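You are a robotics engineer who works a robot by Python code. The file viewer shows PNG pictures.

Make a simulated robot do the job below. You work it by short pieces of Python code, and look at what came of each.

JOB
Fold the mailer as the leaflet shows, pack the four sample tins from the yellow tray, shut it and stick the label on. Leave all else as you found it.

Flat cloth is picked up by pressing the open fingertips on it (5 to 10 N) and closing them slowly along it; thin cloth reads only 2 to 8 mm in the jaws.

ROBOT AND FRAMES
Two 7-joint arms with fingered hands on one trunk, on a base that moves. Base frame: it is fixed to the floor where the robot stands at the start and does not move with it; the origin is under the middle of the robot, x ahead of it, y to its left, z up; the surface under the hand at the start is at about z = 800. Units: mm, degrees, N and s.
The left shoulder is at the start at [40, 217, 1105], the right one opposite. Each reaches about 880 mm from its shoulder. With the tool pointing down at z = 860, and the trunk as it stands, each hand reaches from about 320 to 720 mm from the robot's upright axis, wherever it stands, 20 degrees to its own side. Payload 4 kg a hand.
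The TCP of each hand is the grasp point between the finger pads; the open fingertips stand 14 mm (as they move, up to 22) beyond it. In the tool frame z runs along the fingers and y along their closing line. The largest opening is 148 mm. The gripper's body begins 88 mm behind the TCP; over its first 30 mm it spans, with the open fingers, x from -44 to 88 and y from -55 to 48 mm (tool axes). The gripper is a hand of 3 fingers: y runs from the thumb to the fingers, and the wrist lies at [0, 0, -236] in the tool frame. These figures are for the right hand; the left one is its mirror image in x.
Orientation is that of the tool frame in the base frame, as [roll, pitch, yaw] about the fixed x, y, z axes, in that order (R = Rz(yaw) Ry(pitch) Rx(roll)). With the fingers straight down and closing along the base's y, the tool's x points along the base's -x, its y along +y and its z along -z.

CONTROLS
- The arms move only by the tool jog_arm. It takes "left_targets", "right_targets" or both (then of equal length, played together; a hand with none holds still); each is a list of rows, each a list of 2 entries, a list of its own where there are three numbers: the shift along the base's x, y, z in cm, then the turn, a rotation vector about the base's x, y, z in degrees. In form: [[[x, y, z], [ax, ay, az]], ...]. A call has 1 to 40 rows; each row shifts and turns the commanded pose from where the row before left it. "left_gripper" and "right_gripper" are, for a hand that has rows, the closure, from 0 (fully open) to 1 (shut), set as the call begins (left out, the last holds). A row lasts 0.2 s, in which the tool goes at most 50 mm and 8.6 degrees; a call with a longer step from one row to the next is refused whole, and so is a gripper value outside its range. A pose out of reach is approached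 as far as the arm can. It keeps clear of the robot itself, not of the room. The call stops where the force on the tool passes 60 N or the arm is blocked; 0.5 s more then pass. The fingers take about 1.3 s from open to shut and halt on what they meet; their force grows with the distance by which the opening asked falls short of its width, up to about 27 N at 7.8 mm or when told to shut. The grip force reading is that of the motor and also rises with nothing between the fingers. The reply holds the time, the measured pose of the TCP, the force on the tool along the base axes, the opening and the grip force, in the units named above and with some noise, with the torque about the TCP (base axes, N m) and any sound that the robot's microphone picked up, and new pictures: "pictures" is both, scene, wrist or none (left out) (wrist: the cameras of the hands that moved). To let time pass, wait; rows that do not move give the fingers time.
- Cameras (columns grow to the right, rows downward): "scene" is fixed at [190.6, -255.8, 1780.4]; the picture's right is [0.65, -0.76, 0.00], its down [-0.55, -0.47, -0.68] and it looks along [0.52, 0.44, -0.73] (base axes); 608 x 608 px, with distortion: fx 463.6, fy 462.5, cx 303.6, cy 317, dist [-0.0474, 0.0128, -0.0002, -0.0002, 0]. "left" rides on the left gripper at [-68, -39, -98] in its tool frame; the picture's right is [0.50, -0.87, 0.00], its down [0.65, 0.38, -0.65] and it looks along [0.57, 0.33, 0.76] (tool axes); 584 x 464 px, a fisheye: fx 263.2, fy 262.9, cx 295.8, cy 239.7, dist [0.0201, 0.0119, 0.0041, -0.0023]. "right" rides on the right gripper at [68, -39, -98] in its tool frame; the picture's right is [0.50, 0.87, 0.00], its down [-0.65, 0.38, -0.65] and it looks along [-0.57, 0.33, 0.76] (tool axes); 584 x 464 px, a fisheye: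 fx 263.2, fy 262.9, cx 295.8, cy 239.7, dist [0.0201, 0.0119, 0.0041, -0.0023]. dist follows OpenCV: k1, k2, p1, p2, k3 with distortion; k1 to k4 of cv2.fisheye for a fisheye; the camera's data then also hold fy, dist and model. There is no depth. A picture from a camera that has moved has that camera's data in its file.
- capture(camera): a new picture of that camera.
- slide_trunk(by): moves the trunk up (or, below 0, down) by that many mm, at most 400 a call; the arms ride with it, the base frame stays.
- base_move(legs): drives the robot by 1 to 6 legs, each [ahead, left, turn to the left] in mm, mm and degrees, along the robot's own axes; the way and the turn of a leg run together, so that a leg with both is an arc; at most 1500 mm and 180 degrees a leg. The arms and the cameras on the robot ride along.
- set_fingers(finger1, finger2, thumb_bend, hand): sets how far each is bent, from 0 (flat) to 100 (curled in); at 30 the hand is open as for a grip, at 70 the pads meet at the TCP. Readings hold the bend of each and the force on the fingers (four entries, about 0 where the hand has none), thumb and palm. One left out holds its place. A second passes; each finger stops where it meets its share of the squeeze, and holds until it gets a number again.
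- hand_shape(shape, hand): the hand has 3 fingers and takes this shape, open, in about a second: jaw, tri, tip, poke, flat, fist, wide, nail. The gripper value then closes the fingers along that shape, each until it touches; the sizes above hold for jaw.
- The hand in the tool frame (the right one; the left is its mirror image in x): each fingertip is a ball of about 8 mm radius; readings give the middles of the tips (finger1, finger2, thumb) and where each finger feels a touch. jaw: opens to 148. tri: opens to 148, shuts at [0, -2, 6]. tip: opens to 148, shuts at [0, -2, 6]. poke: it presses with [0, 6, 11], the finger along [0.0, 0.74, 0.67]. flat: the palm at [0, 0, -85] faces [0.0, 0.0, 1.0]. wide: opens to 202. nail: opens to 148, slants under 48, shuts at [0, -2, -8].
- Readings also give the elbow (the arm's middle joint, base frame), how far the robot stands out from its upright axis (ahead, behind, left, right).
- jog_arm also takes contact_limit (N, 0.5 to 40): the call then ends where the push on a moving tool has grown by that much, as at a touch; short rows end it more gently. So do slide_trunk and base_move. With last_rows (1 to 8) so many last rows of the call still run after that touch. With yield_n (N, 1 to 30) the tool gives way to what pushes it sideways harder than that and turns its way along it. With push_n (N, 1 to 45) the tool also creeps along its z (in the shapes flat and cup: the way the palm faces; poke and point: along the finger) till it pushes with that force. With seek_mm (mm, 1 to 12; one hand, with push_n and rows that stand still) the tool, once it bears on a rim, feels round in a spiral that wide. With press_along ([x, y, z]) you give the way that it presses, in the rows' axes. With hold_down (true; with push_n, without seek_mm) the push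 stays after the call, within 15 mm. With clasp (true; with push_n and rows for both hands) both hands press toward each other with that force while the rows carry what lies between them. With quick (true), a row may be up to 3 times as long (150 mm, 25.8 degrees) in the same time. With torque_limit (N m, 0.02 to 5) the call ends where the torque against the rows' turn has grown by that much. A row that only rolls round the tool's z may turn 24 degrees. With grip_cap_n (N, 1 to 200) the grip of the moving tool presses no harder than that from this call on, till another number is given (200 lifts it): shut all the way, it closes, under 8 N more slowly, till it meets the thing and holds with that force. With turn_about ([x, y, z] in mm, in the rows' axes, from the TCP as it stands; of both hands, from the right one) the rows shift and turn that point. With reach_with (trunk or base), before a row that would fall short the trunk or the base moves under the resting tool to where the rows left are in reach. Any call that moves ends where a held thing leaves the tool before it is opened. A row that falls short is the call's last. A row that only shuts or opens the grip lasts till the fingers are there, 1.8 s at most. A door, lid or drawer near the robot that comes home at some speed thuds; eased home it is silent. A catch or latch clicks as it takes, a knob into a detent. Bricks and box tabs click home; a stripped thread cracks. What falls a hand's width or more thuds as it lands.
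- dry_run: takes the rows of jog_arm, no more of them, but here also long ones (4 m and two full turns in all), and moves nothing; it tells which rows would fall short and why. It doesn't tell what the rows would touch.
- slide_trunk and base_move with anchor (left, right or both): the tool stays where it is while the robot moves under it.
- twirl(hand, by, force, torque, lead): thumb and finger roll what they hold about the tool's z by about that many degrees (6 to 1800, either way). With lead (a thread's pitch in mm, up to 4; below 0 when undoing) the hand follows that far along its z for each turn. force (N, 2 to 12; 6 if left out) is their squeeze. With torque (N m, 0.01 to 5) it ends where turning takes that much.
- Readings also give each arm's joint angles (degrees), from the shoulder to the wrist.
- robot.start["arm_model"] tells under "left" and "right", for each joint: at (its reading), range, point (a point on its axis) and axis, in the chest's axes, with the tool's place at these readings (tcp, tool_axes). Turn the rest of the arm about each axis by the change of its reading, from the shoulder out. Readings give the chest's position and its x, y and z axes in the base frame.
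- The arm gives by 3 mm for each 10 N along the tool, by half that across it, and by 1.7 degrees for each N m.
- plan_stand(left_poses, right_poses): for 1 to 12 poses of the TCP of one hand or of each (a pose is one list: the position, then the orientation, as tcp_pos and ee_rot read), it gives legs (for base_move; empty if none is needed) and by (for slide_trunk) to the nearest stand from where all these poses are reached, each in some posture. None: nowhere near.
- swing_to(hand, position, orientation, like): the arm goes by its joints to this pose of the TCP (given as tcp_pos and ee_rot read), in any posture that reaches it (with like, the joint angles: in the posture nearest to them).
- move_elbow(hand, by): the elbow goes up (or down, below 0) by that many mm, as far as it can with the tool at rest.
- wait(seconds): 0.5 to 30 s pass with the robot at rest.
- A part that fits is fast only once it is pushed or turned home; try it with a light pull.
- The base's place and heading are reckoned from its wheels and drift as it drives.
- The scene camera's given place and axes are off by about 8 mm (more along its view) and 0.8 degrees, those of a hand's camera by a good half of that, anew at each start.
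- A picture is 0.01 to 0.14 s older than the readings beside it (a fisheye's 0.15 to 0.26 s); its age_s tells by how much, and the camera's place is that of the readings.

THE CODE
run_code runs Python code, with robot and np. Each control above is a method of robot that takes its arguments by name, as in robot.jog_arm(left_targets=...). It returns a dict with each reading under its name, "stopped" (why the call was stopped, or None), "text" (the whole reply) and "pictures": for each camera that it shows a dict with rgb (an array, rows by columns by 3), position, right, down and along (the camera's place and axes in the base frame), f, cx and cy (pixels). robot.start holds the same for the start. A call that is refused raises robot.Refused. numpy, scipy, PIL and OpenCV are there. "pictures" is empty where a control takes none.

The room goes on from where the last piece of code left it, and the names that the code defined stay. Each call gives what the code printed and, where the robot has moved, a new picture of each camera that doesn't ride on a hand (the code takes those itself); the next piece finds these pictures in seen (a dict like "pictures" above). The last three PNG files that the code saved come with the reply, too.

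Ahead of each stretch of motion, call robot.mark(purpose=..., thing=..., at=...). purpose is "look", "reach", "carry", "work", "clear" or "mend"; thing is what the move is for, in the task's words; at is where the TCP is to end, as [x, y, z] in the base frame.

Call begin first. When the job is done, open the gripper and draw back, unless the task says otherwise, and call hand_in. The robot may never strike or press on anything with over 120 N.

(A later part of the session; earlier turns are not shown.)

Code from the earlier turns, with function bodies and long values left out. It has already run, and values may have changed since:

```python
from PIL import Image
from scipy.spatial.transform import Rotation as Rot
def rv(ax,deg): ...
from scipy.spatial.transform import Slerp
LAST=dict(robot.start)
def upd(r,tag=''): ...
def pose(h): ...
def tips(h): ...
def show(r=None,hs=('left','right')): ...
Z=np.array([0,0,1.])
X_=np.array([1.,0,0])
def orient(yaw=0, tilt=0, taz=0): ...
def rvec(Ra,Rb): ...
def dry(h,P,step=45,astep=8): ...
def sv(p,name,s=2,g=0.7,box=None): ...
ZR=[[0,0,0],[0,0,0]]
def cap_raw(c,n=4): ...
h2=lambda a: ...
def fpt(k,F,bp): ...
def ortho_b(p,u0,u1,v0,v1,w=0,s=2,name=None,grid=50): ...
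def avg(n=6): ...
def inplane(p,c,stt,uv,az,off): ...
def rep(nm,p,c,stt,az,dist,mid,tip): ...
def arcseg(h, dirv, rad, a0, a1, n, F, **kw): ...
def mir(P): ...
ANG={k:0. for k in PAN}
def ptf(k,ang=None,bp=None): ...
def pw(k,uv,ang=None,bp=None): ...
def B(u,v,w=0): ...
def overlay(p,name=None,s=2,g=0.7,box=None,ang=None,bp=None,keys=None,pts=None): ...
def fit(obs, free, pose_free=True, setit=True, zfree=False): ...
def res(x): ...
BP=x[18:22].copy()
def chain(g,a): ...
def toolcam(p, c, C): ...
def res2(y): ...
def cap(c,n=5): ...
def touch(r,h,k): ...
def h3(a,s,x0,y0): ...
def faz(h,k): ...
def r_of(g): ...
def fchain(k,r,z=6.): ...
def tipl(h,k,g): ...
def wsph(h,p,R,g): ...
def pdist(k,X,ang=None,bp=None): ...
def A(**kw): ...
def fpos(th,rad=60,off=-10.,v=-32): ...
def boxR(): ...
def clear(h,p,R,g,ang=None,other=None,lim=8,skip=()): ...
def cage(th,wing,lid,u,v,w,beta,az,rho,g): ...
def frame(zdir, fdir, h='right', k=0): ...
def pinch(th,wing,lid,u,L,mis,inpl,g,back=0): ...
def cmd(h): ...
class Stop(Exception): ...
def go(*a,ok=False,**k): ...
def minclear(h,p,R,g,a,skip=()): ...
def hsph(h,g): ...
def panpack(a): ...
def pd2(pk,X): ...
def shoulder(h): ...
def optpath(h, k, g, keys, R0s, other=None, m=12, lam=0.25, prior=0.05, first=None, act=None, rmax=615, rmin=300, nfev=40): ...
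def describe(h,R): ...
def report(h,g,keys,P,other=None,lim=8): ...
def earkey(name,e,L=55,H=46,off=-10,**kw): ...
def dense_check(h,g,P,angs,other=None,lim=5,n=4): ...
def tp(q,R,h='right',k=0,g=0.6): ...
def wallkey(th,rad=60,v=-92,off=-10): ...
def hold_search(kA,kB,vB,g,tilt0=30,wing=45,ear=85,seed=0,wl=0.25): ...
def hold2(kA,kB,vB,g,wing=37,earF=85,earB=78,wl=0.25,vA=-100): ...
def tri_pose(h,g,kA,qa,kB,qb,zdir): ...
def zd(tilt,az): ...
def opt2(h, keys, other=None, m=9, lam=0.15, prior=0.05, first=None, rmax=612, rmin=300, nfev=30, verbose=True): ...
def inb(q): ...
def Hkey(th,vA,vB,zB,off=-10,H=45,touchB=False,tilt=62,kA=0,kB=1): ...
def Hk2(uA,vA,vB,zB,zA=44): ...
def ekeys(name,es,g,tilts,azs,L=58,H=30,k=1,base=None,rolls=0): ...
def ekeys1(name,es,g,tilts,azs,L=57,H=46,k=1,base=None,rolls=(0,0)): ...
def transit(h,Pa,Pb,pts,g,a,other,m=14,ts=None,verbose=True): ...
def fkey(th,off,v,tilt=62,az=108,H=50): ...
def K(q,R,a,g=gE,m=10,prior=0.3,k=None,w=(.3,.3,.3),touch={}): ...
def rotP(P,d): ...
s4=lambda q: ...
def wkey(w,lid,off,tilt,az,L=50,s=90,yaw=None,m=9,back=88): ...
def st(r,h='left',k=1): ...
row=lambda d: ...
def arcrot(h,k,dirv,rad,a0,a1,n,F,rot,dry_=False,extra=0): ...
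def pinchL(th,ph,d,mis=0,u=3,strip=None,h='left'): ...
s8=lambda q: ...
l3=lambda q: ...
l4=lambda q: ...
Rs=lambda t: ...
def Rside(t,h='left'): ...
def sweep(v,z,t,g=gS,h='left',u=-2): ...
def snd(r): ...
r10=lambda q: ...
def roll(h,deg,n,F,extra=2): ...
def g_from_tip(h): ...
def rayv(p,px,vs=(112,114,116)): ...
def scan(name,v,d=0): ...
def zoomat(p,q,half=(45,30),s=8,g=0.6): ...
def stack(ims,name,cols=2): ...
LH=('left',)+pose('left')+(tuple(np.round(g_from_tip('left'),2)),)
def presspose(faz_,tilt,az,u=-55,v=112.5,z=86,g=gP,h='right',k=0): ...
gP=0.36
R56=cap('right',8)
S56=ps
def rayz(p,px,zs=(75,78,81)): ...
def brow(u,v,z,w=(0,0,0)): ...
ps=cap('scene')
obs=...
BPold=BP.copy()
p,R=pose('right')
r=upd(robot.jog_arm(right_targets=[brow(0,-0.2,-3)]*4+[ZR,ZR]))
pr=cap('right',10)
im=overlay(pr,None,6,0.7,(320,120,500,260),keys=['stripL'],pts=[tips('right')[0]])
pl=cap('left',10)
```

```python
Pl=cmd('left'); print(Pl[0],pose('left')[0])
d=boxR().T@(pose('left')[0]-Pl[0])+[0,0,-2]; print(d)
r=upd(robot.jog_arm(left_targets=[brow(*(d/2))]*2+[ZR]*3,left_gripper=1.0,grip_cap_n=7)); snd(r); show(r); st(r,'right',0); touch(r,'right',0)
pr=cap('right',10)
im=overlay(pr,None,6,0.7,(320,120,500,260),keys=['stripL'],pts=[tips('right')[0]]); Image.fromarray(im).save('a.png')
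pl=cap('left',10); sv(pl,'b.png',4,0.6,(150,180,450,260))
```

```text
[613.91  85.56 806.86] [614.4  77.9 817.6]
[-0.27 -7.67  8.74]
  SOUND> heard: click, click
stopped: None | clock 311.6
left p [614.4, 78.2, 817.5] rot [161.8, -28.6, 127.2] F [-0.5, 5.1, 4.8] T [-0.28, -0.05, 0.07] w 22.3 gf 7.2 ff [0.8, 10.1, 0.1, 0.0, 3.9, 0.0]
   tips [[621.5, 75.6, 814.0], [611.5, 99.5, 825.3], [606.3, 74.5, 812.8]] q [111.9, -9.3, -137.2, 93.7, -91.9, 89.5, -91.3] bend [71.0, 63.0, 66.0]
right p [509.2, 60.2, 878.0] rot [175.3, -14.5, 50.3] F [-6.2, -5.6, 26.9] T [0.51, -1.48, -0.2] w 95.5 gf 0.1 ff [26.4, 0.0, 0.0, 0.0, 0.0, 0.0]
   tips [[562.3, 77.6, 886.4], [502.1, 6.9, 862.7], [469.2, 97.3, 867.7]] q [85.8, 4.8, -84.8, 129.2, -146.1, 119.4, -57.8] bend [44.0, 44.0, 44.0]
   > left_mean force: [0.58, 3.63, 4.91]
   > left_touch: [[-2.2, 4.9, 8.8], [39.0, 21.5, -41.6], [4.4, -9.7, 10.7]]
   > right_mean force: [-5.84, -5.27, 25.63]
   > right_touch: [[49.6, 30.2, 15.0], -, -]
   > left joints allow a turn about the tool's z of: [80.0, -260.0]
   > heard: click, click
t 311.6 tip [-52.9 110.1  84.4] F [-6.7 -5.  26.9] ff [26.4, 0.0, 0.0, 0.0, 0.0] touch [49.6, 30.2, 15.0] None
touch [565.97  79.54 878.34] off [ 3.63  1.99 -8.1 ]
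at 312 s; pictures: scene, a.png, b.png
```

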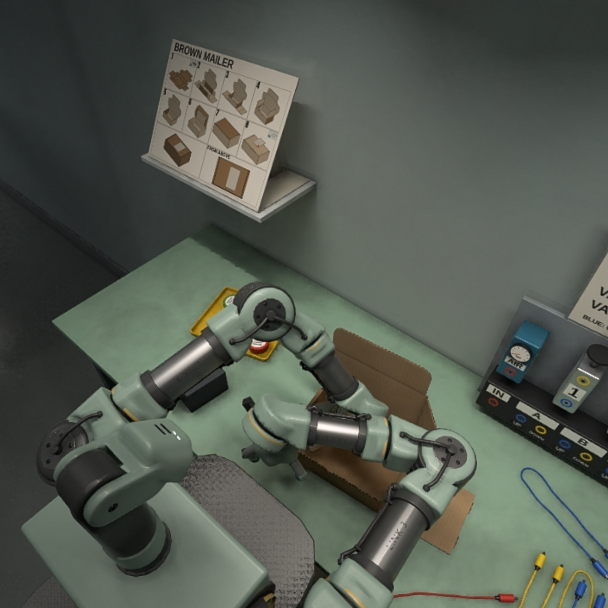

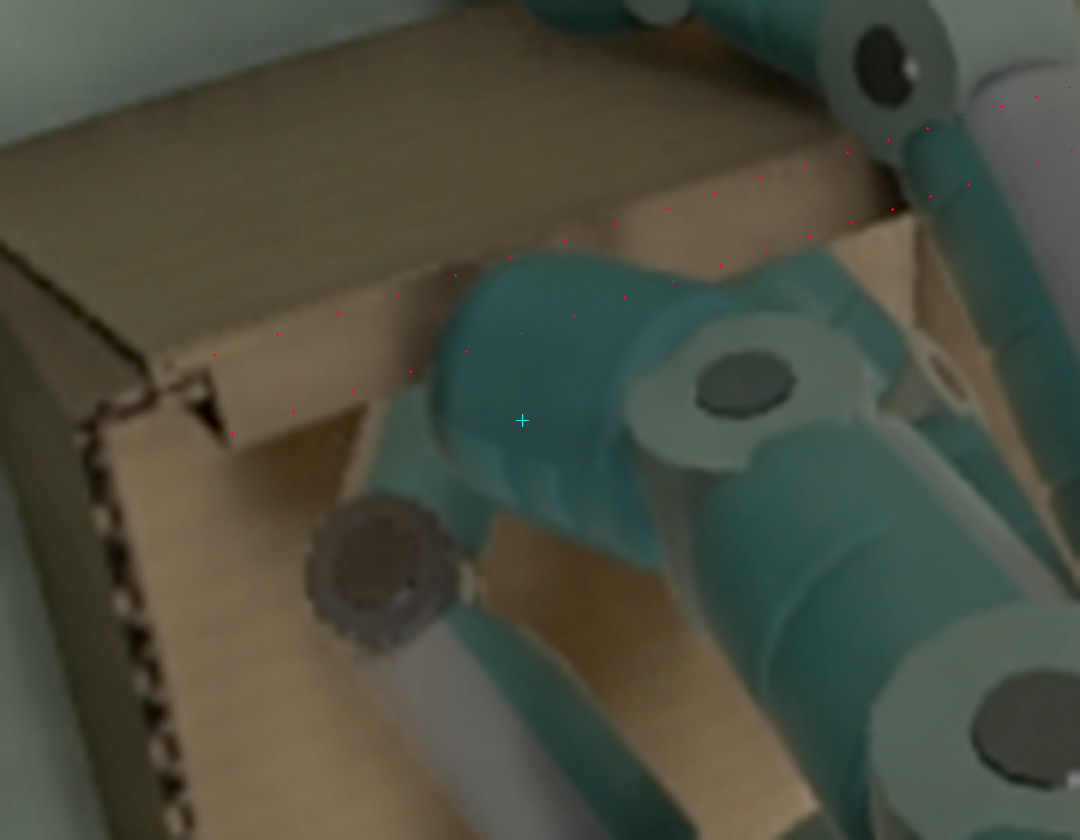

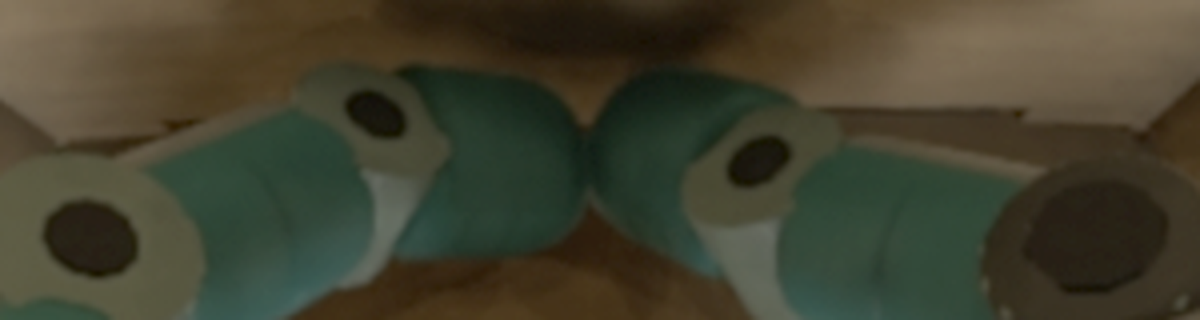

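```python
BPn=BP.copy(); BP[:]=BPold
obs=[(S56,'wingR',(272,-175),h3((700,520),4,260,310)),(S56,'wingR',(216,-175),h3((675,577),4,260,310)),(S56,'lid',(293,-109.5),h3((664,368),4,260,310)),(S56,'tuck',(369.5,-88),h3((655,250),4,260,310)),
(R56,'earBR',(133.5,-190),h2((607,491))),(R56,'earBR',(146,-165),h2((539,424))),(R56,'earFR',(-133.5,-190),h2((545,543))),(R56,'earFR',(-149,-117.5),h2((343,472))),(R56,'earBR',(149,-117.5),h2((700,232)))]
obs=[(S56,'wingR',(272,-175),h3((700,520),4,260,310)),(S56,'lid',(293,-109.5),h3((664,368),4,260,310))]
overlay(R56,'a.png',2,0.7,ang=A(wingR=45,back=87.5,earBR=68,earFR=62),keys=['wingR','earBR','earFR','back','front','base','outR','inR'])
overlay(S56,'b.png',6,0.8,(390,360,470,480),ang=A(wingR=47,back=87.5,earBR=68,earFR=62),keys=['wingR','earBR','lid','tuck'])
BP[:]=BPn
ANG.update(stripL=90,inL=90)
```

```text
at 312 s; pictures: a.png, b.png
```

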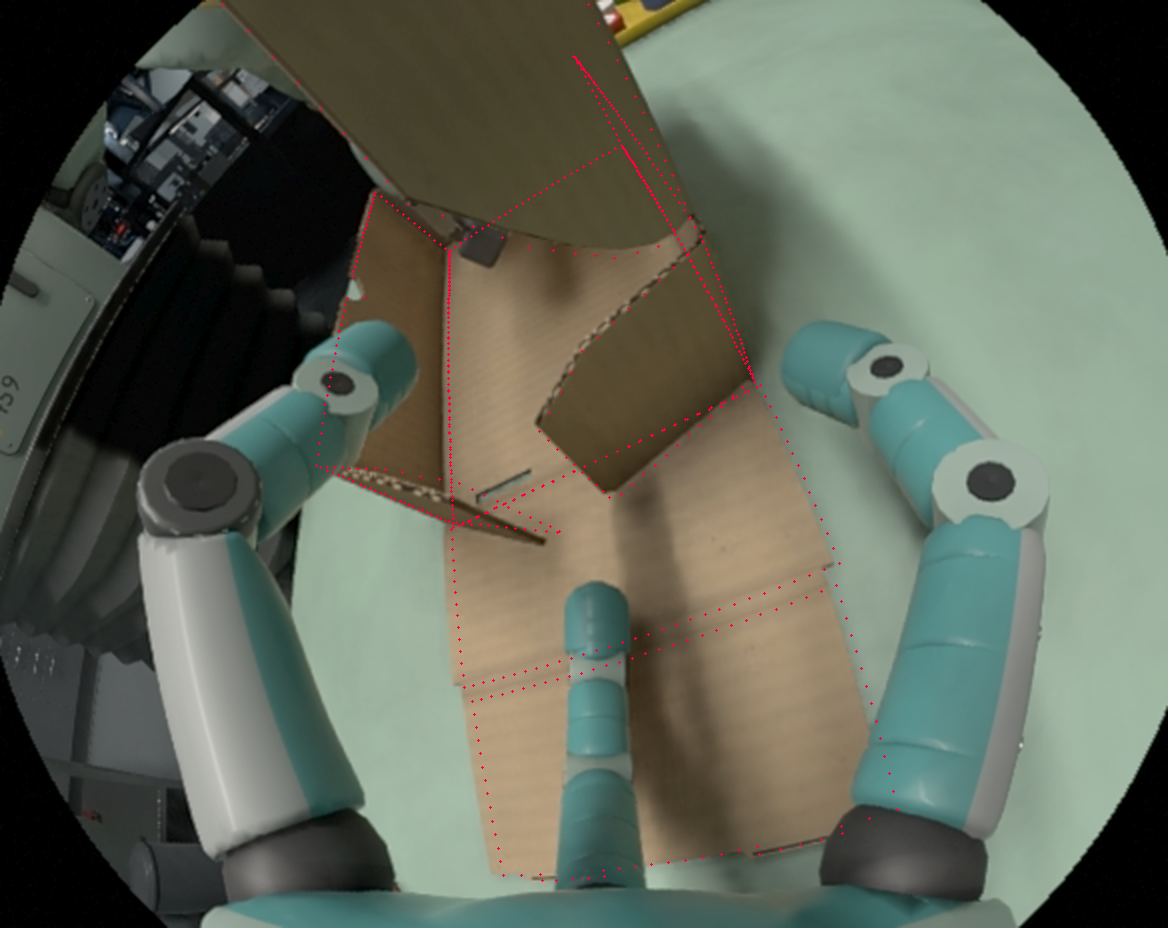

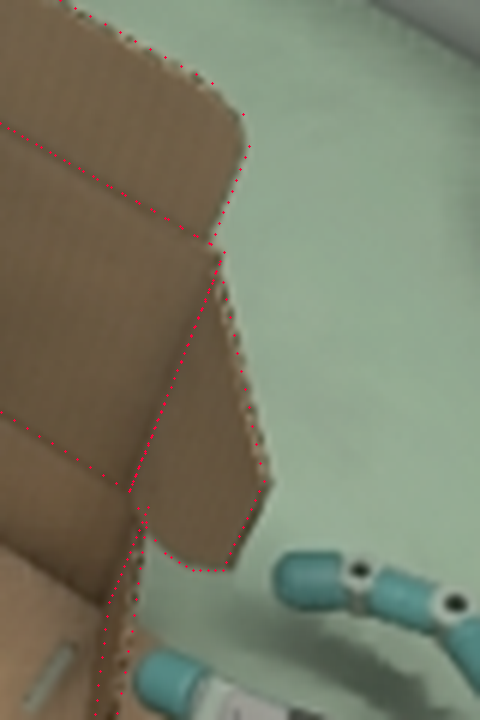

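```python
ANG.update(wingR=46,back=87.5,earBR=68,earFR=59,front=85)
gH2=0.27
RH2=Rside(-2,'left'); pH2=tp(B(-3,123+r_of(gH2),0),RH2,'left',1,gH2)[0]
tz=[inb(pH2+RH2@tipl('left',k,gH2))[2] for k in range(3)]; pH2=pH2+Z*(8.5-min(tz))
print([inb(pH2+RH2@tipl('left',k,gH2)).round(1) for k in range(3)],describe('left',RH2),clear('left',pH2,RH2,gH2,A(),None,10))
LH2=('left',pH2,RH2,gH2)
gW=0.5
def wkeyR(w,lid,tilt,az,faz_,L=46,s=62,off=8.5,g=gW):
    a=A(wingR=w,lid=lid); q=pw('wingR',(151+s,-109.5-L,off),a); R=orient(faz_-150,tilt,az); Rp,_=ptf('wingR',a)
    return dict(a=a,g=g,t=[(0,q,np.diag([0.5,1.0,2.5])@Rp.T)],touch={'wingR':[0]},init=tp(q,R,'right',0,g),prior=0.15,m=9)
ks=[wkeyR(46,0,35,180,25,off=22),wkeyR(46,0,35,180,25),wkeyR(20,-2,35,195,25),wkeyR(-10,-3,35,215,30),wkeyR(-38,-3,35,235,35)]
PW=opt2('right',ks,LH2)
```

```text
[array([50.7, 92. ,  8.5]), array([ -3. , 185. ,  11.7]), array([-56.7,  92. ,   8.5])] tilt 2 az 276 ['base/f0T 0', 'front/f2p 8', 'stripL/f2p 9', 'inL/f2p 8', 'table/f0T 2']
cost 2.9
tilt 32 az 178 tips [[33, -126, 140], [-11, -185, 117], [-32, -112, 99]] wr [ 510 -164 1127] []
tilt 33 az 184 tips [[43, -135, 139], [0, -195, 113], [-22, -122, 97]] wr [ 516 -185 1121] ['wingR/f0T 1']
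tilt 34 az 197 tips [[60, -150, 139], [21, -208, 105], [-5, -135, 99]] wr [ 539 -227 1118] ['wingR/f0T 1']
tilt 34 az 214 tips [[84, -156, 137], [49, -214, 98], [17, -143, 101]] wr [ 580 -267 1114] ['wingR/f0T 0']
tilt 34 az 227 tips [[106, -151, 135], [74, -208, 93], [36, -141, 104]] wr [ 622 -286 1113] ['wingR/f0T 1']
at 312 s; pictures: none, as the robot has not moved
```

```python
def Bo(u,v,w): return np.array([BPold[0],BPold[1],BPold[3]])+rv(Z,BPold[2])@np.array([u,v,w],float)
Pc=cmd('right'); Rr=orient(20-150,12,215); Pc=(Pc[0],Rr)
p0=pose('right')[0]
pathR1=[(p0+[-1,0,14],Rr),(p0+[-10,-10,32],Rr),(Bo(-141,10,110),orient(-132,10,220)),(Bo(-135,-70,120),orient(-132,8,230))]
pathR2=[(Bo(-85,-125,132),orient(-128,18,200)),PW[0]]
Pl=pose('left'); m0=(tips('left')[1]+(tips('left')[0]+tips('left')[2])/2)/2
def Lk(roll_,v,z): 
    R=Rside(-roll_,'left'); return (B(-3,v,z)-R[:,2]*6,R)
pathL=[Lk(28,114,27),Lk(15,118,27),(pH2+Z*10,RH2),(pH2+Z*2,RH2)]
print(inb(m0),describe('left',Pl[1]),rvec(Pl[1],Rside(-34,'left')))
dense_check('right',gP,[pose('right')]+pathR1,A(),LH,10)
dense_check('right',gW,[pathR1[-1]]+pathR2,A(),LH,10)
dense_check('left',[0.95,0.7,0.4,gH2,gH2],[Pl]+pathL,A(),('right',)+pathR1[-1]+(gP,),6)
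print(dry('right',pathR1+pathR2+PW[1:])); print(dry('left',pathL))
```

```text
[ -1.79 114.84  17.37] tilt 33 az 273 [ 0.52 -0.07  3.14]
{'0:earFL/f0T': 6.0, '0:outL/f0T': 5.0, '0:stripL/f0T': 1.0, '0:inL/f0T': 2.0, '0:HAND f0m/body': 25.0, '1:HAND f0m/body': 27.0, '1:HAND f0d/body': 27.0, '1:HAND f0T/body': 28.0, '2:HAND f0d/body': 22.0, '2:HAND f0T/body': 23.0, '2:HAND f0p/wrist': 28.0, '2:DECK/f2p': 9.0, '3:HAND f0p/wrist': 17.0}
{'0:HAND f0p/wrist': 20.0, '1:HAND cam/wrist': -27.0}
{'0:base/f0T': 2.0, '0:earFL/f1T': -2.0, '0:earBL/f1T': -2.0, '0:outL/f1p': -8.0, '0:stripL/f1p': -8.0, '0:inL/f1p': -2.0, '0:table/f0T': 4.0, '0:HAND wrist/f0p': 26.0, '0:outL/f1m': -0.0, '0:stripL/f1m': 1.0, '0:inL/f2T': 1.0, '0:outL/f1T': 5.0, '1:inL/f2T': 5.0, '3:base/f0T': 2.0, '3:table/f0T': 4.0}
right hand would fall short: row 8, 9 (row 8: the arm would meet the other arm; short by 21.0 mm and 4.0 degrees; another posture of the arm reaches the last pose; with reach_with the robot looks for a place from which the rows are in reach)
right fingertips at the last pose, as now bent (base frame): [[756.0, -162.0, 930.0], [722.0, -238.0, 882.0], [666.0, -161.0, 894.0]]
every row is in reach
left fingertips at the last pose, as now bent (base frame): [[618.0, 91.0, 816.0], [607.0, 117.0, 814.0], [602.0, 89.0, 815.0]]
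at 312 s; pictures: scene
```

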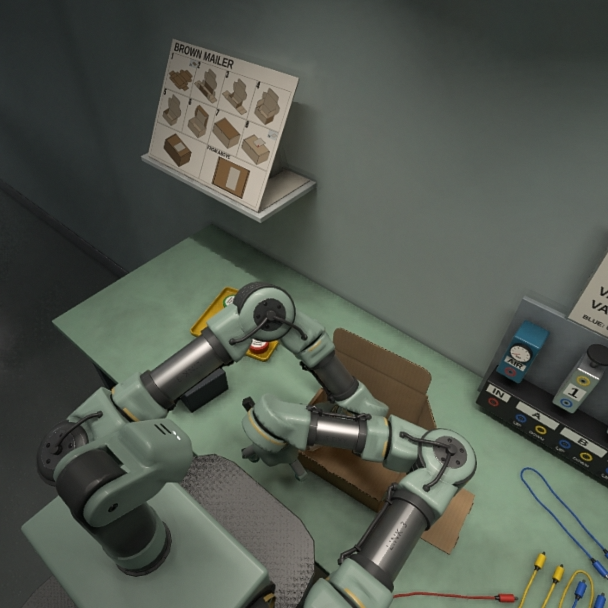

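```python
robot.mark(purpose='clear',thing='left wall, now locked',at=pathR1[-1][0].round().tolist())
r=go(right=pathR1,start={'right':Pc},step=34); snd(r); show(r)
robot.mark(purpose='reach',thing='mailer floor, to hold it down',at=pH2.round().tolist())
r=go(left=pathL,right=[(Bo(-95,-120,130),orient(-128,16,205))],lg=gH2,rg=gW,step=14,astep=6,grip_cap_n=200); snd(r); show(r)
r=upd(robot.jog_arm(left_targets=[ZR]*5,push_n=30,press_along=[0,0,-1],hold_down=True)); show(r,('left',)); print([inb(t).round(1) for t in tips('left')])
pl=cap('left',8); ps=cap('scene'); overlay(pl,'a.png',2,0.7,keys=['inL','front','back','base']); overlay(ps,'c.png',4,0.8,(260,310,500,560))
```

```text
stopped: None | clock 314.5
left p [616.4, 75.7, 817.2] rot [161.9, -28.6, 127.3] F [-0.4, 1.6, 4.7] T [-0.25, -0.07, 0.08] w 22.6 gf 6.8 ff [0.6, 9.6, 0.0, 0.0, 5.7, 0.1]
   tips [[623.5, 72.9, 812.9], [613.5, 97.0, 825.0], [608.3, 72.0, 812.5]] q [112.1, -9.4, -137.0, 93.9, -91.8, 89.6, -91.0] bend [71.0, 63.0, 66.0]
right p [491.3, -103.2, 921.4] rot [-179.8, -8.1, 47.9] F [0.4, -0.3, -0.8] T [-0.02, 0.01, -0.04] w 94.9 gf 0.0 ff [0.0, 0.0, 0.0, 0.0, 0.0, 0.0]
   tips [[545.0, -85.9, 922.2], [481.0, -156.7, 908.9], [451.1, -65.3, 915.5]] q [86.7, 32.2, -70.7, 144.6, -127.0, 122.5, -68.3] bend [45.0, 44.0, 44.0]
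   > left_touch: [[-2.8, 6.9, 9.9], [38.6, 23.2, -41.7], [4.2, -10.2, 10.7]]
   > right joints allow a turn about the tool's z of: [270.0, -110.0]
Traceback (most recent call last):
  File "code171", line 4, in <module>
    r=go(left=pathL,right=[(Bo(-95,-120,130),orient(-128,16,205))],lg=gH2,rg=gW,step=14,astep=6,grip_cap_n=200); snd(r); show(r)
  File "code56", line 5, in go
    r=_go(*a,**k)
  File "code6", line 59, in go
    Q=resample(paths,step,astep,ease,n); a={}
  File "code6", line 35, in resample
    c[i]=max(c[i],np.linalg.norm(P[i+1][0]-P[i][0])/step,np.linalg.norm(rvec(P[i][1],P[i+1][1]))/astep,1e-6)
                                 ~^^^^^
IndexError: list index out of range
at 314 s; pictures: scene
```

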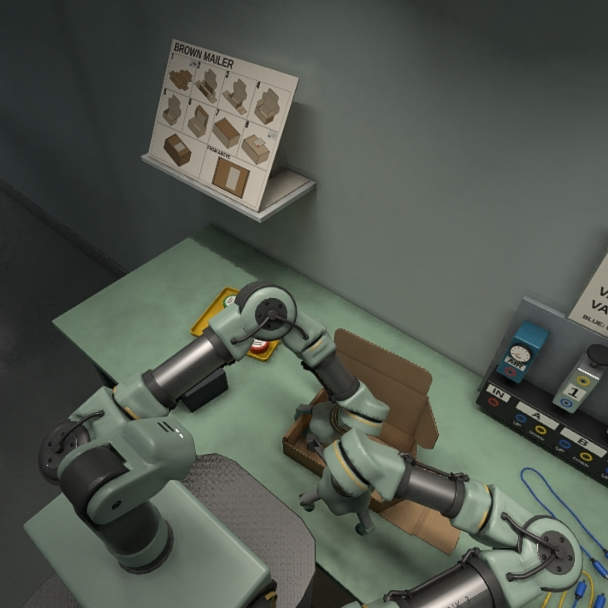

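```python
pl=cap('left',8); ps=cap('scene'); pr=cap('right',8); overlay(pl,'a.png',2,0.7,keys=['inL','front','back','base']); overlay(ps,'c.png',4,0.8,(260,310,500,560)); overlay(pr,'b.png',2,0.7)
```

```text
at 314 s; pictures: a.png, c.png, b.png
```

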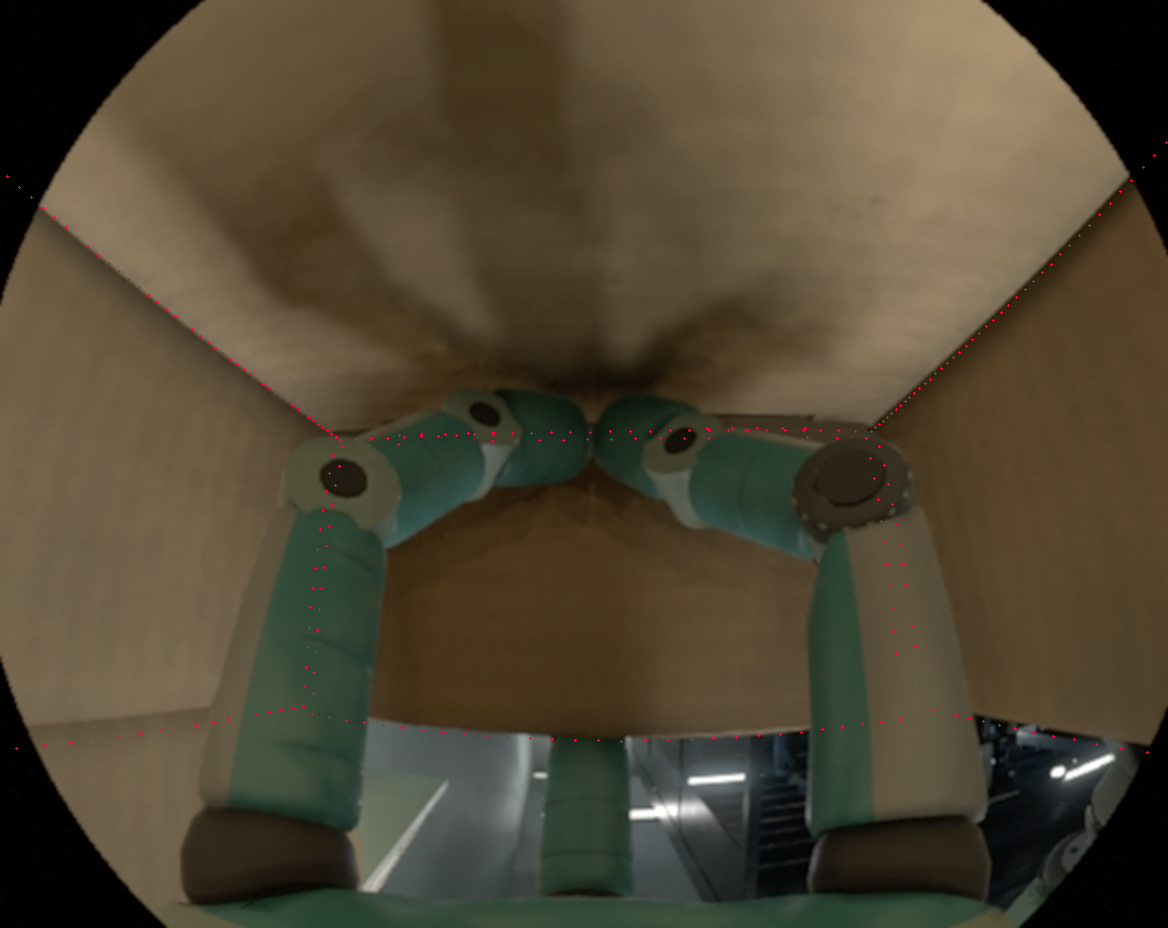

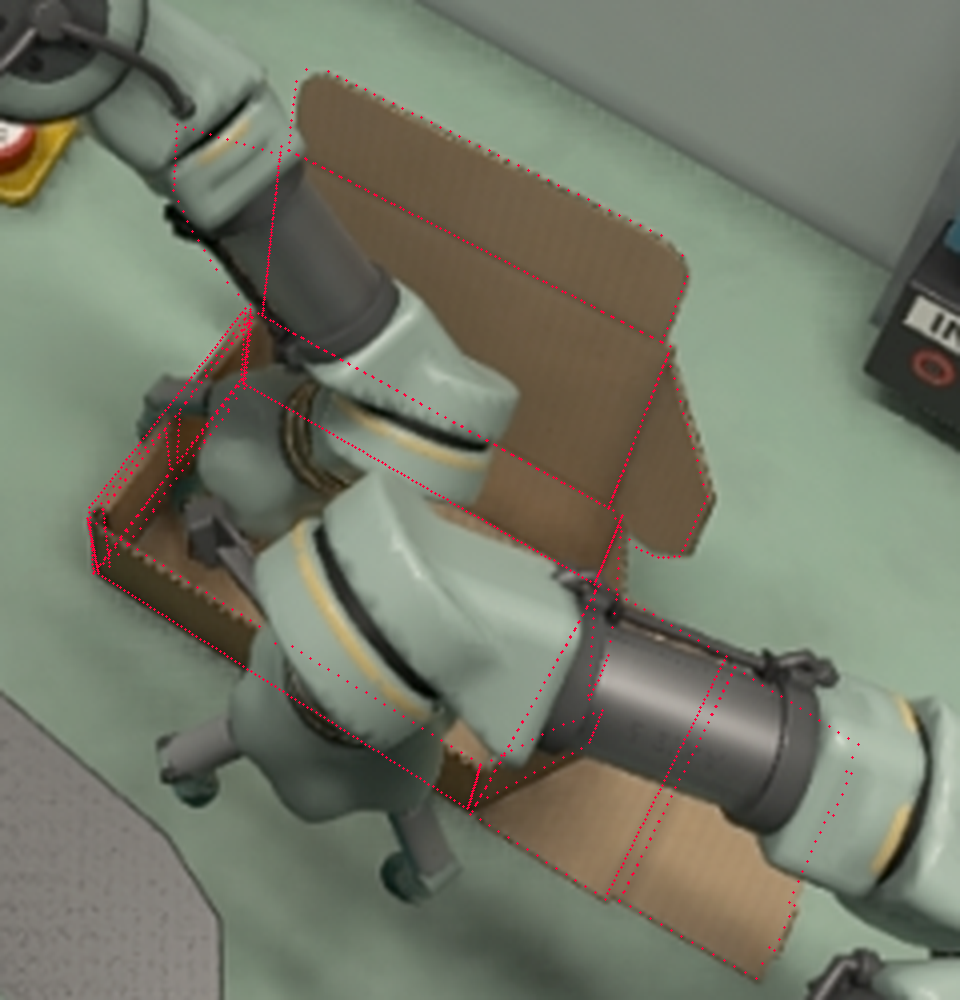

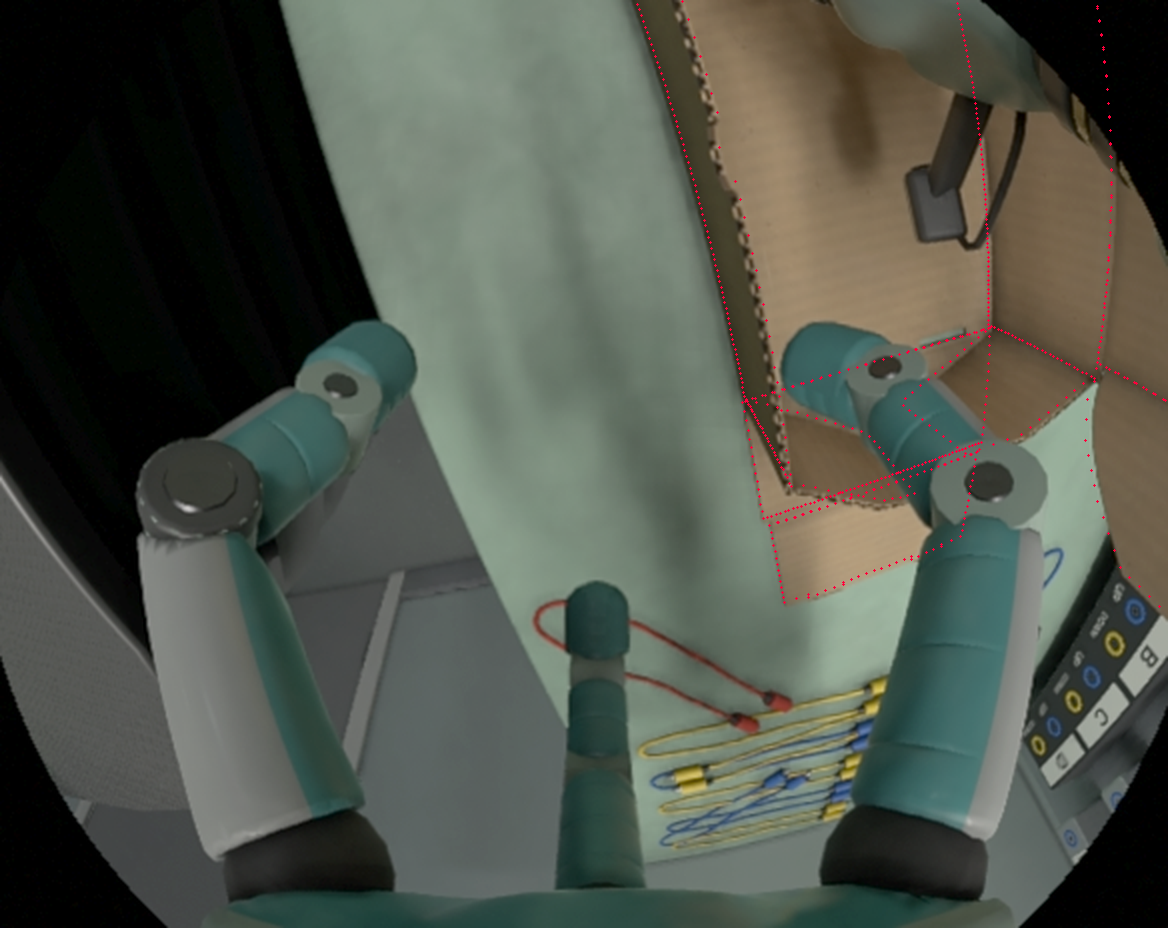

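```python
BP[:3]=[626.6,-28,5.6]
def interp(Pa,Pb,n):
    sl=Slerp([0,1],Rot.from_matrix([Pa[1],Pb[1]])); return [(Pa[0]+(Pb[0]-Pa[0])*t,sl(t).as_matrix()) for t in np.linspace(0,1,n+1)[1:]]
RH2=Rside(-2,'left'); pH2=tp(B(-2,122+r_of(gH2),0),RH2,'left',1,gH2)[0]
tz=[inb(pH2+RH2@tipl('left',k,gH2))[2] for k in range(3)]; pH2=pH2+Z*(8.5-min(tz)); LH2=('left',pH2,RH2,gH2)
pathL=[Lk(28,114,27),Lk(15,118,27),(pH2+Z*10,RH2),(pH2+Z*2,RH2)]
robot.mark(purpose='reach',thing='mailer floor, to hold it down',at=pH2.round().tolist())
r=go(left=pathL,right=interp(pose('right'),(Bo(-92,-122,130),orient(-128,16,205)),4),lg=gH2,rg=gW,step=14,astep=6,grip_cap_n=200); snd(r); show(r)
r=upd(robot.jog_arm(left_targets=[ZR]*5,push_n=30,press_along=[0,0,-1],hold_down=True)); show(r,('left',)); print([inb(t).round(1) for t in tips('left')])
pl=cap('left',8); ps=cap('scene'); overlay(pl,'a.png',2,0.7,keys=['inL','front','back','base']); overlay(ps,'c.png',4,0.8,(260,310,500,560))
```

```text
stopped: None | clock 315.4
left p [612.1, 82.8, 833.2] rot [165.3, -23.5, 128.5] F [0.6, -0.7, -0.2] T [0.0, -0.01, 0.01] w 104.8 gf 0.0 ff [0.1, 0.0, 0.0, 0.0, 0.0, 0.0]
   tips [[666.6, 62.8, 813.4], [607.2, 139.5, 854.9], [556.1, 49.6, 813.1]] q [113.0, -1.7, -131.5, 99.2, -94.7, 89.5, -87.2] bend [41.0, 41.0, 42.0]
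right p [494.9, -106.5, 922.1] rot [179.7, -8.5, 48.5] F [-0.2, -0.3, 0.0] T [0.0, -0.01, 0.01] w 59.8 gf 0.1 ff [0.0, 0.0, 0.0, 0.0, 0.0, 0.0]
   tips [[525.3, -96.9, 923.4], [488.7, -135.7, 915.0], [468.4, -82.3, 918.1]] q [87.2, 33.1, -70.8, 144.5, -127.1, 122.2, -69.7] bend [58.0, 58.0, 53.0]
   > right hand out of reach, approached as far as the arm can: row 2 (row 2: joint 4 at its end (1 is at the shoulder); short by 11.0 mm and 2.0 degrees)
   > left joints allow a turn about the tool's z of: [80.0, -290.0]
   > right joints allow a turn about the tool's z of: [270.0, -110.0]
stopped: None | clock 317.1
left p [609.5, 81.2, 831.6] rot [166.4, -23.0, 127.6] F [-3.2, 3.1, 29.3] T [-0.71, 0.32, -0.33] w 107.8 gf 0.0 ff [12.1, 0.1, 0.0, 0.1, 17.9, 0.0]
   tips [[665.1, 62.6, 813.5], [604.2, 139.6, 854.4], [559.0, 52.2, 813.4]] q [112.3, -1.1, -131.2, 98.8, -94.7, 88.9, -88.1] bend [41.0, 41.0, 41.0]
   > left_mean force: [-2.08, 1.69, 21.68]
   > left_still pressing with: 30
   > left_touch: [[-57.0, 31.4, 13.5], -, [-5.6, -65.5, 14.4]]
   > right_mean force: [0.09, 0.15, 0.01]
   > left joints allow a turn about the tool's z of: [80.0, -290.0]
[array([47.1, 86.4, 11.5]), array([ -6. , 169. ,  52.4]), array([-59.4,  86.4,  11.4])]
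at 317 s; pictures: scene, a.png, c.png
```

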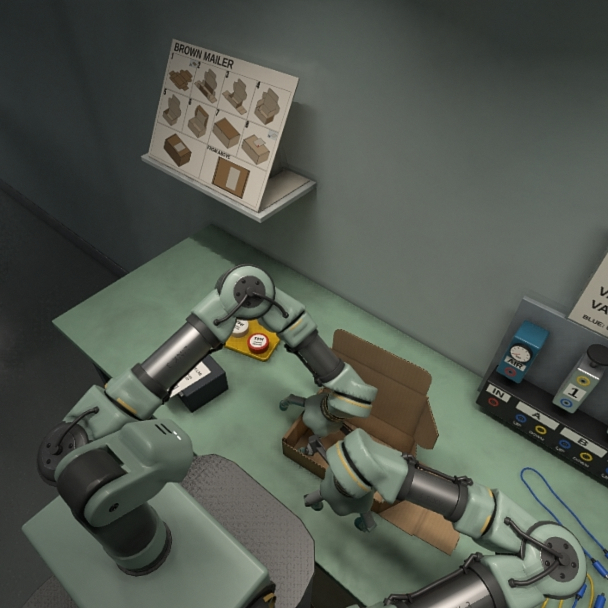

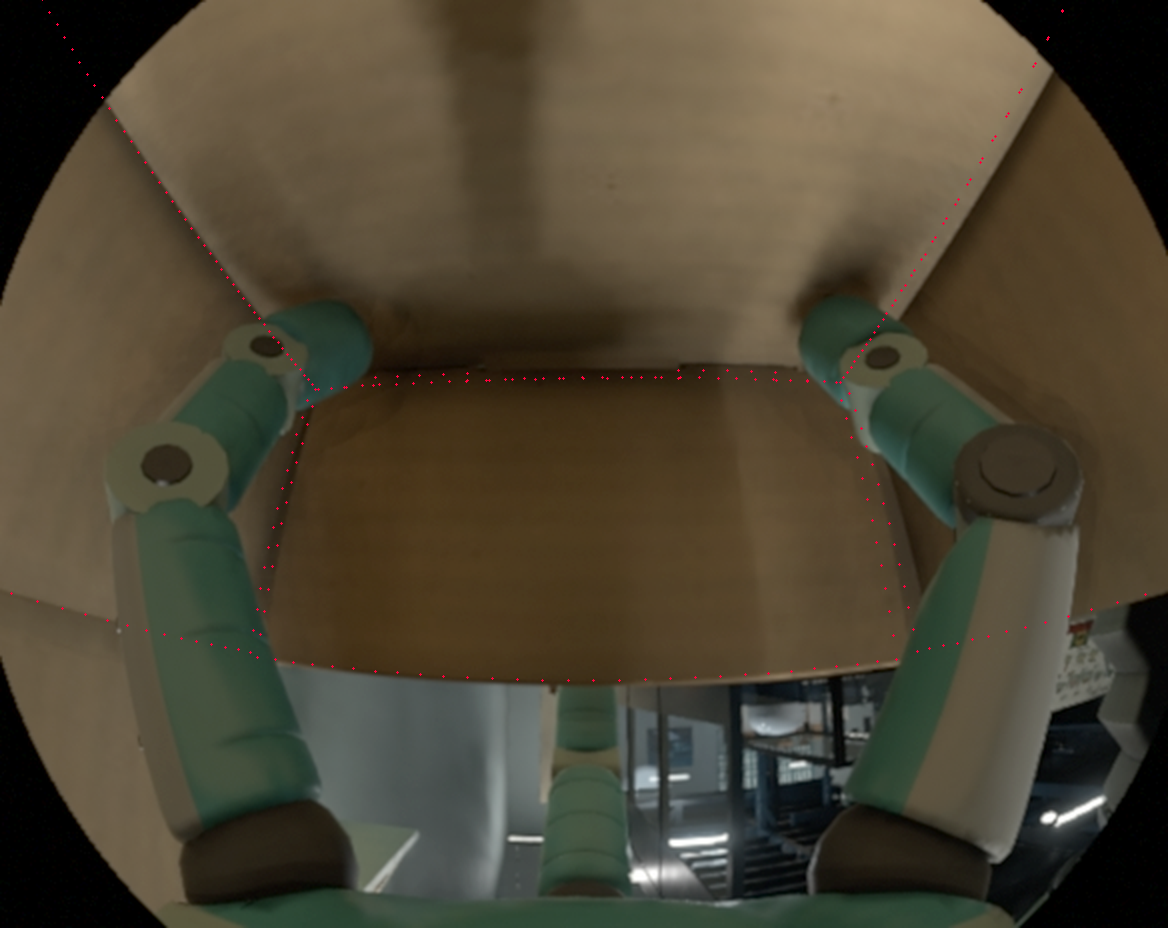

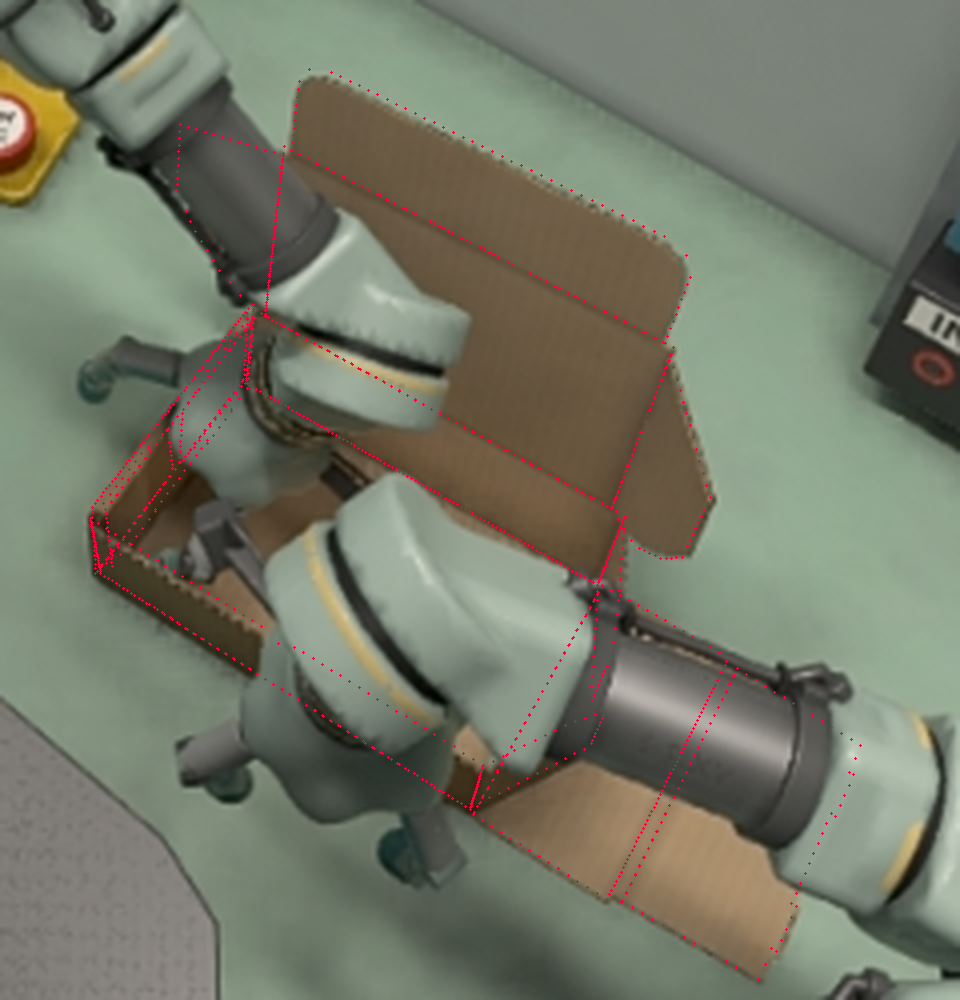

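```python
T=tips('left'); m=(T[0]+T[2])/2
w=rvec(pose('left')[1],Rside(-3,'left')); print(w); w=boxR()@X_*(w@(boxR()@X_)); n=5
robot.mark(purpose='work',thing='hold the mailer floor down',at=pH2.round().tolist())
r=upd(robot.jog_arm(left_targets=[brow(0,4/n,0,(w/n).round(3).tolist())]*n+[ZR]*2,turn_about=(m-pose('left')[0]).round(1).tolist(),push_n=30,press_along=[0,0,-1],hold_down=True)); snd(r); show(r,('left',)); print([inb(t).round(1) for t in tips('left')])
LH=('left',)+pose('left')+(gH2,)
ks=[wkeyR(46,0,35,180,25,off=22),wkeyR(46,0,35,180,25),wkeyR(20,-2,35,195,25),wkeyR(-10,-3,35,215,30),wkeyR(-38,-3,35,235,35)]
PW=opt2('right',ks,LH)
dense_check('right',gW,[pose('right'),PW[0]],A(),LH,10); print(dry('right',PW))
```

```text
[-23.39  -2.6    0.76]
stopped: None | clock 319.1
left p [610.9, 90.8, 818.0] rot [178.2, -1.9, 125.1] F [-0.1, 1.5, 22.5] T [-0.77, 0.01, -0.03] w 98.6 gf 1.9 ff [10.9, 0.0, 0.0, 0.0, 12.1, 0.0]
   tips [[666.0, 67.5, 812.3], [606.7, 143.7, 814.4], [561.1, 55.9, 811.1]] q [109.8, 18.9, -125.5, 112.6, -101.9, 69.9, -78.5] bend [42.0, 45.0, 43.0]
   > left_mean force: [-0.93, 2.25, 21.97]
   > left_still pressing with: 30
   > left_touch: [[-55.2, 29.3, 13.5], -, [-5.2, -66.6, 13.1]]
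   > right_mean force: [-0.16, -0.26, -0.14]
   > left joints allow a turn about the tool's z of: [90.0, -290.0]
[array([48.5, 91.2, 10.3]), array([ -3.1, 172.9,  12.4]), array([-57. ,  89.9,   9.1])]
cost 3.3
tilt 31 az 180 tips [[33, -126, 139], [-11, -185, 116], [-33, -112, 99]] wr [ 513 -169 1128] []
tilt 33 az 183 tips [[43, -135, 139], [0, -195, 113], [-22, -122, 97]] wr [ 517 -185 1122] ['wingR/f0T 0']
tilt 34 az 197 tips [[60, -150, 139], [20, -208, 105], [-4, -134, 98]] wr [ 537 -228 1116] ['wingR/f0T 1']
tilt 34 az 215 tips [[84, -156, 137], [50, -214, 97], [17, -143, 101]] wr [ 581 -271 1113] ['wingR/f0T 0']
tilt 35 az 231 tips [[106, -151, 135], [75, -208, 92], [35, -142, 105]] wr [ 628 -294 1112] ['wingR/f0T 1']
{}
every row is in reach
right fingertips at the last pose, as now bent (base frame): [[747.0, -169.0, 937.0], [722.0, -229.0, 894.0], [676.0, -167.0, 907.0]]
at 319 s; pictures: scene
```

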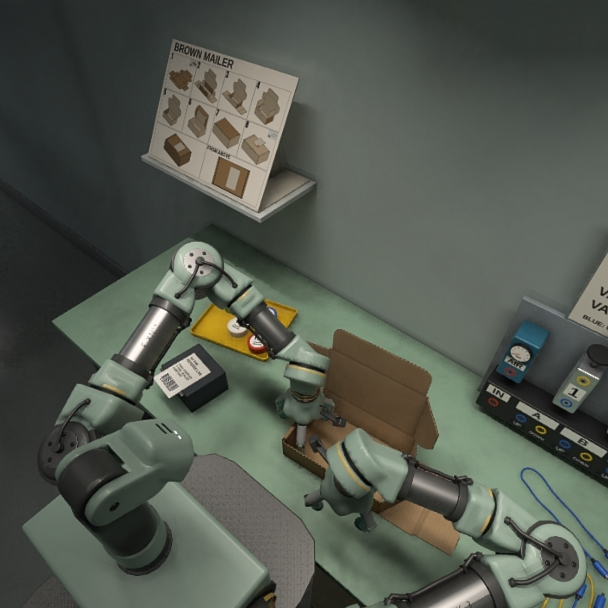

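```python
robot.mark(purpose='work',thing='right lid wing: push it back flat, clear of the side wall',at=PW[-1][0].round().tolist())
r=go(right=[PW[0]],step=34,rg=gW); st(r,'right',0)
r=go(right=PW[1:],step=12,astep=4,still=1); st(r,'right',0); touch(r,'right',0); show(r,('left',))
pr=cap('right',8); ps=cap('scene'); overlay(pr,'a.png',2,0.7,ang=A(wingR=-38,lid=-3)); overlay(ps,'c.png',4,0.8,(260,310,500,560),ang=A(wingR=-38,lid=-3))
```

```text
t 321.7 tip [  33.1 -125.4  138.8] F [ 0.7 -0.3 -0.5] ff [0.0, 0.0, 0.0, 0.0, 0.0] touch None None
t 324.3 tip [ 104.8 -152.5  134.2] F [-1.6 -0.   0.1] ff [1.2, 0.0, 0.0, 0.0, 0.1] touch [55.2, 33.2, -6.0] None
touch [ 756.67 -165.59  957.6 ] off [10.88  3.97 21.37]
stopped: None | clock 324.3
left p [610.8, 91.2, 818.1] rot [178.7, -1.8, 125.4] F [0.0, 3.4, 29.7] T [-1.0, 0.18, -0.04] w 104.7 gf 0.3 ff [12.9, 0.0, 0.0, 0.0, 17.0, 0.1]
   tips [[666.0, 68.1, 812.2], [604.7, 151.3, 813.4], [561.1, 56.2, 811.1]] q [108.8, 19.2, -125.6, 112.2, -102.2, 69.4, -78.3] bend [42.0, 42.0, 42.0]
   > left_still pressing with: 30
   > left_touch: [[-55.8, 28.5, 14.0], -, [-5.5, -65.9, 13.8]]
   > right_touch: [[55.2, 33.2, -6.0], -, -]
   > right joints allow a turn about the tool's z of: [330.0, -50.0]
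at 324 s; pictures: scene, a.png, c.png
```

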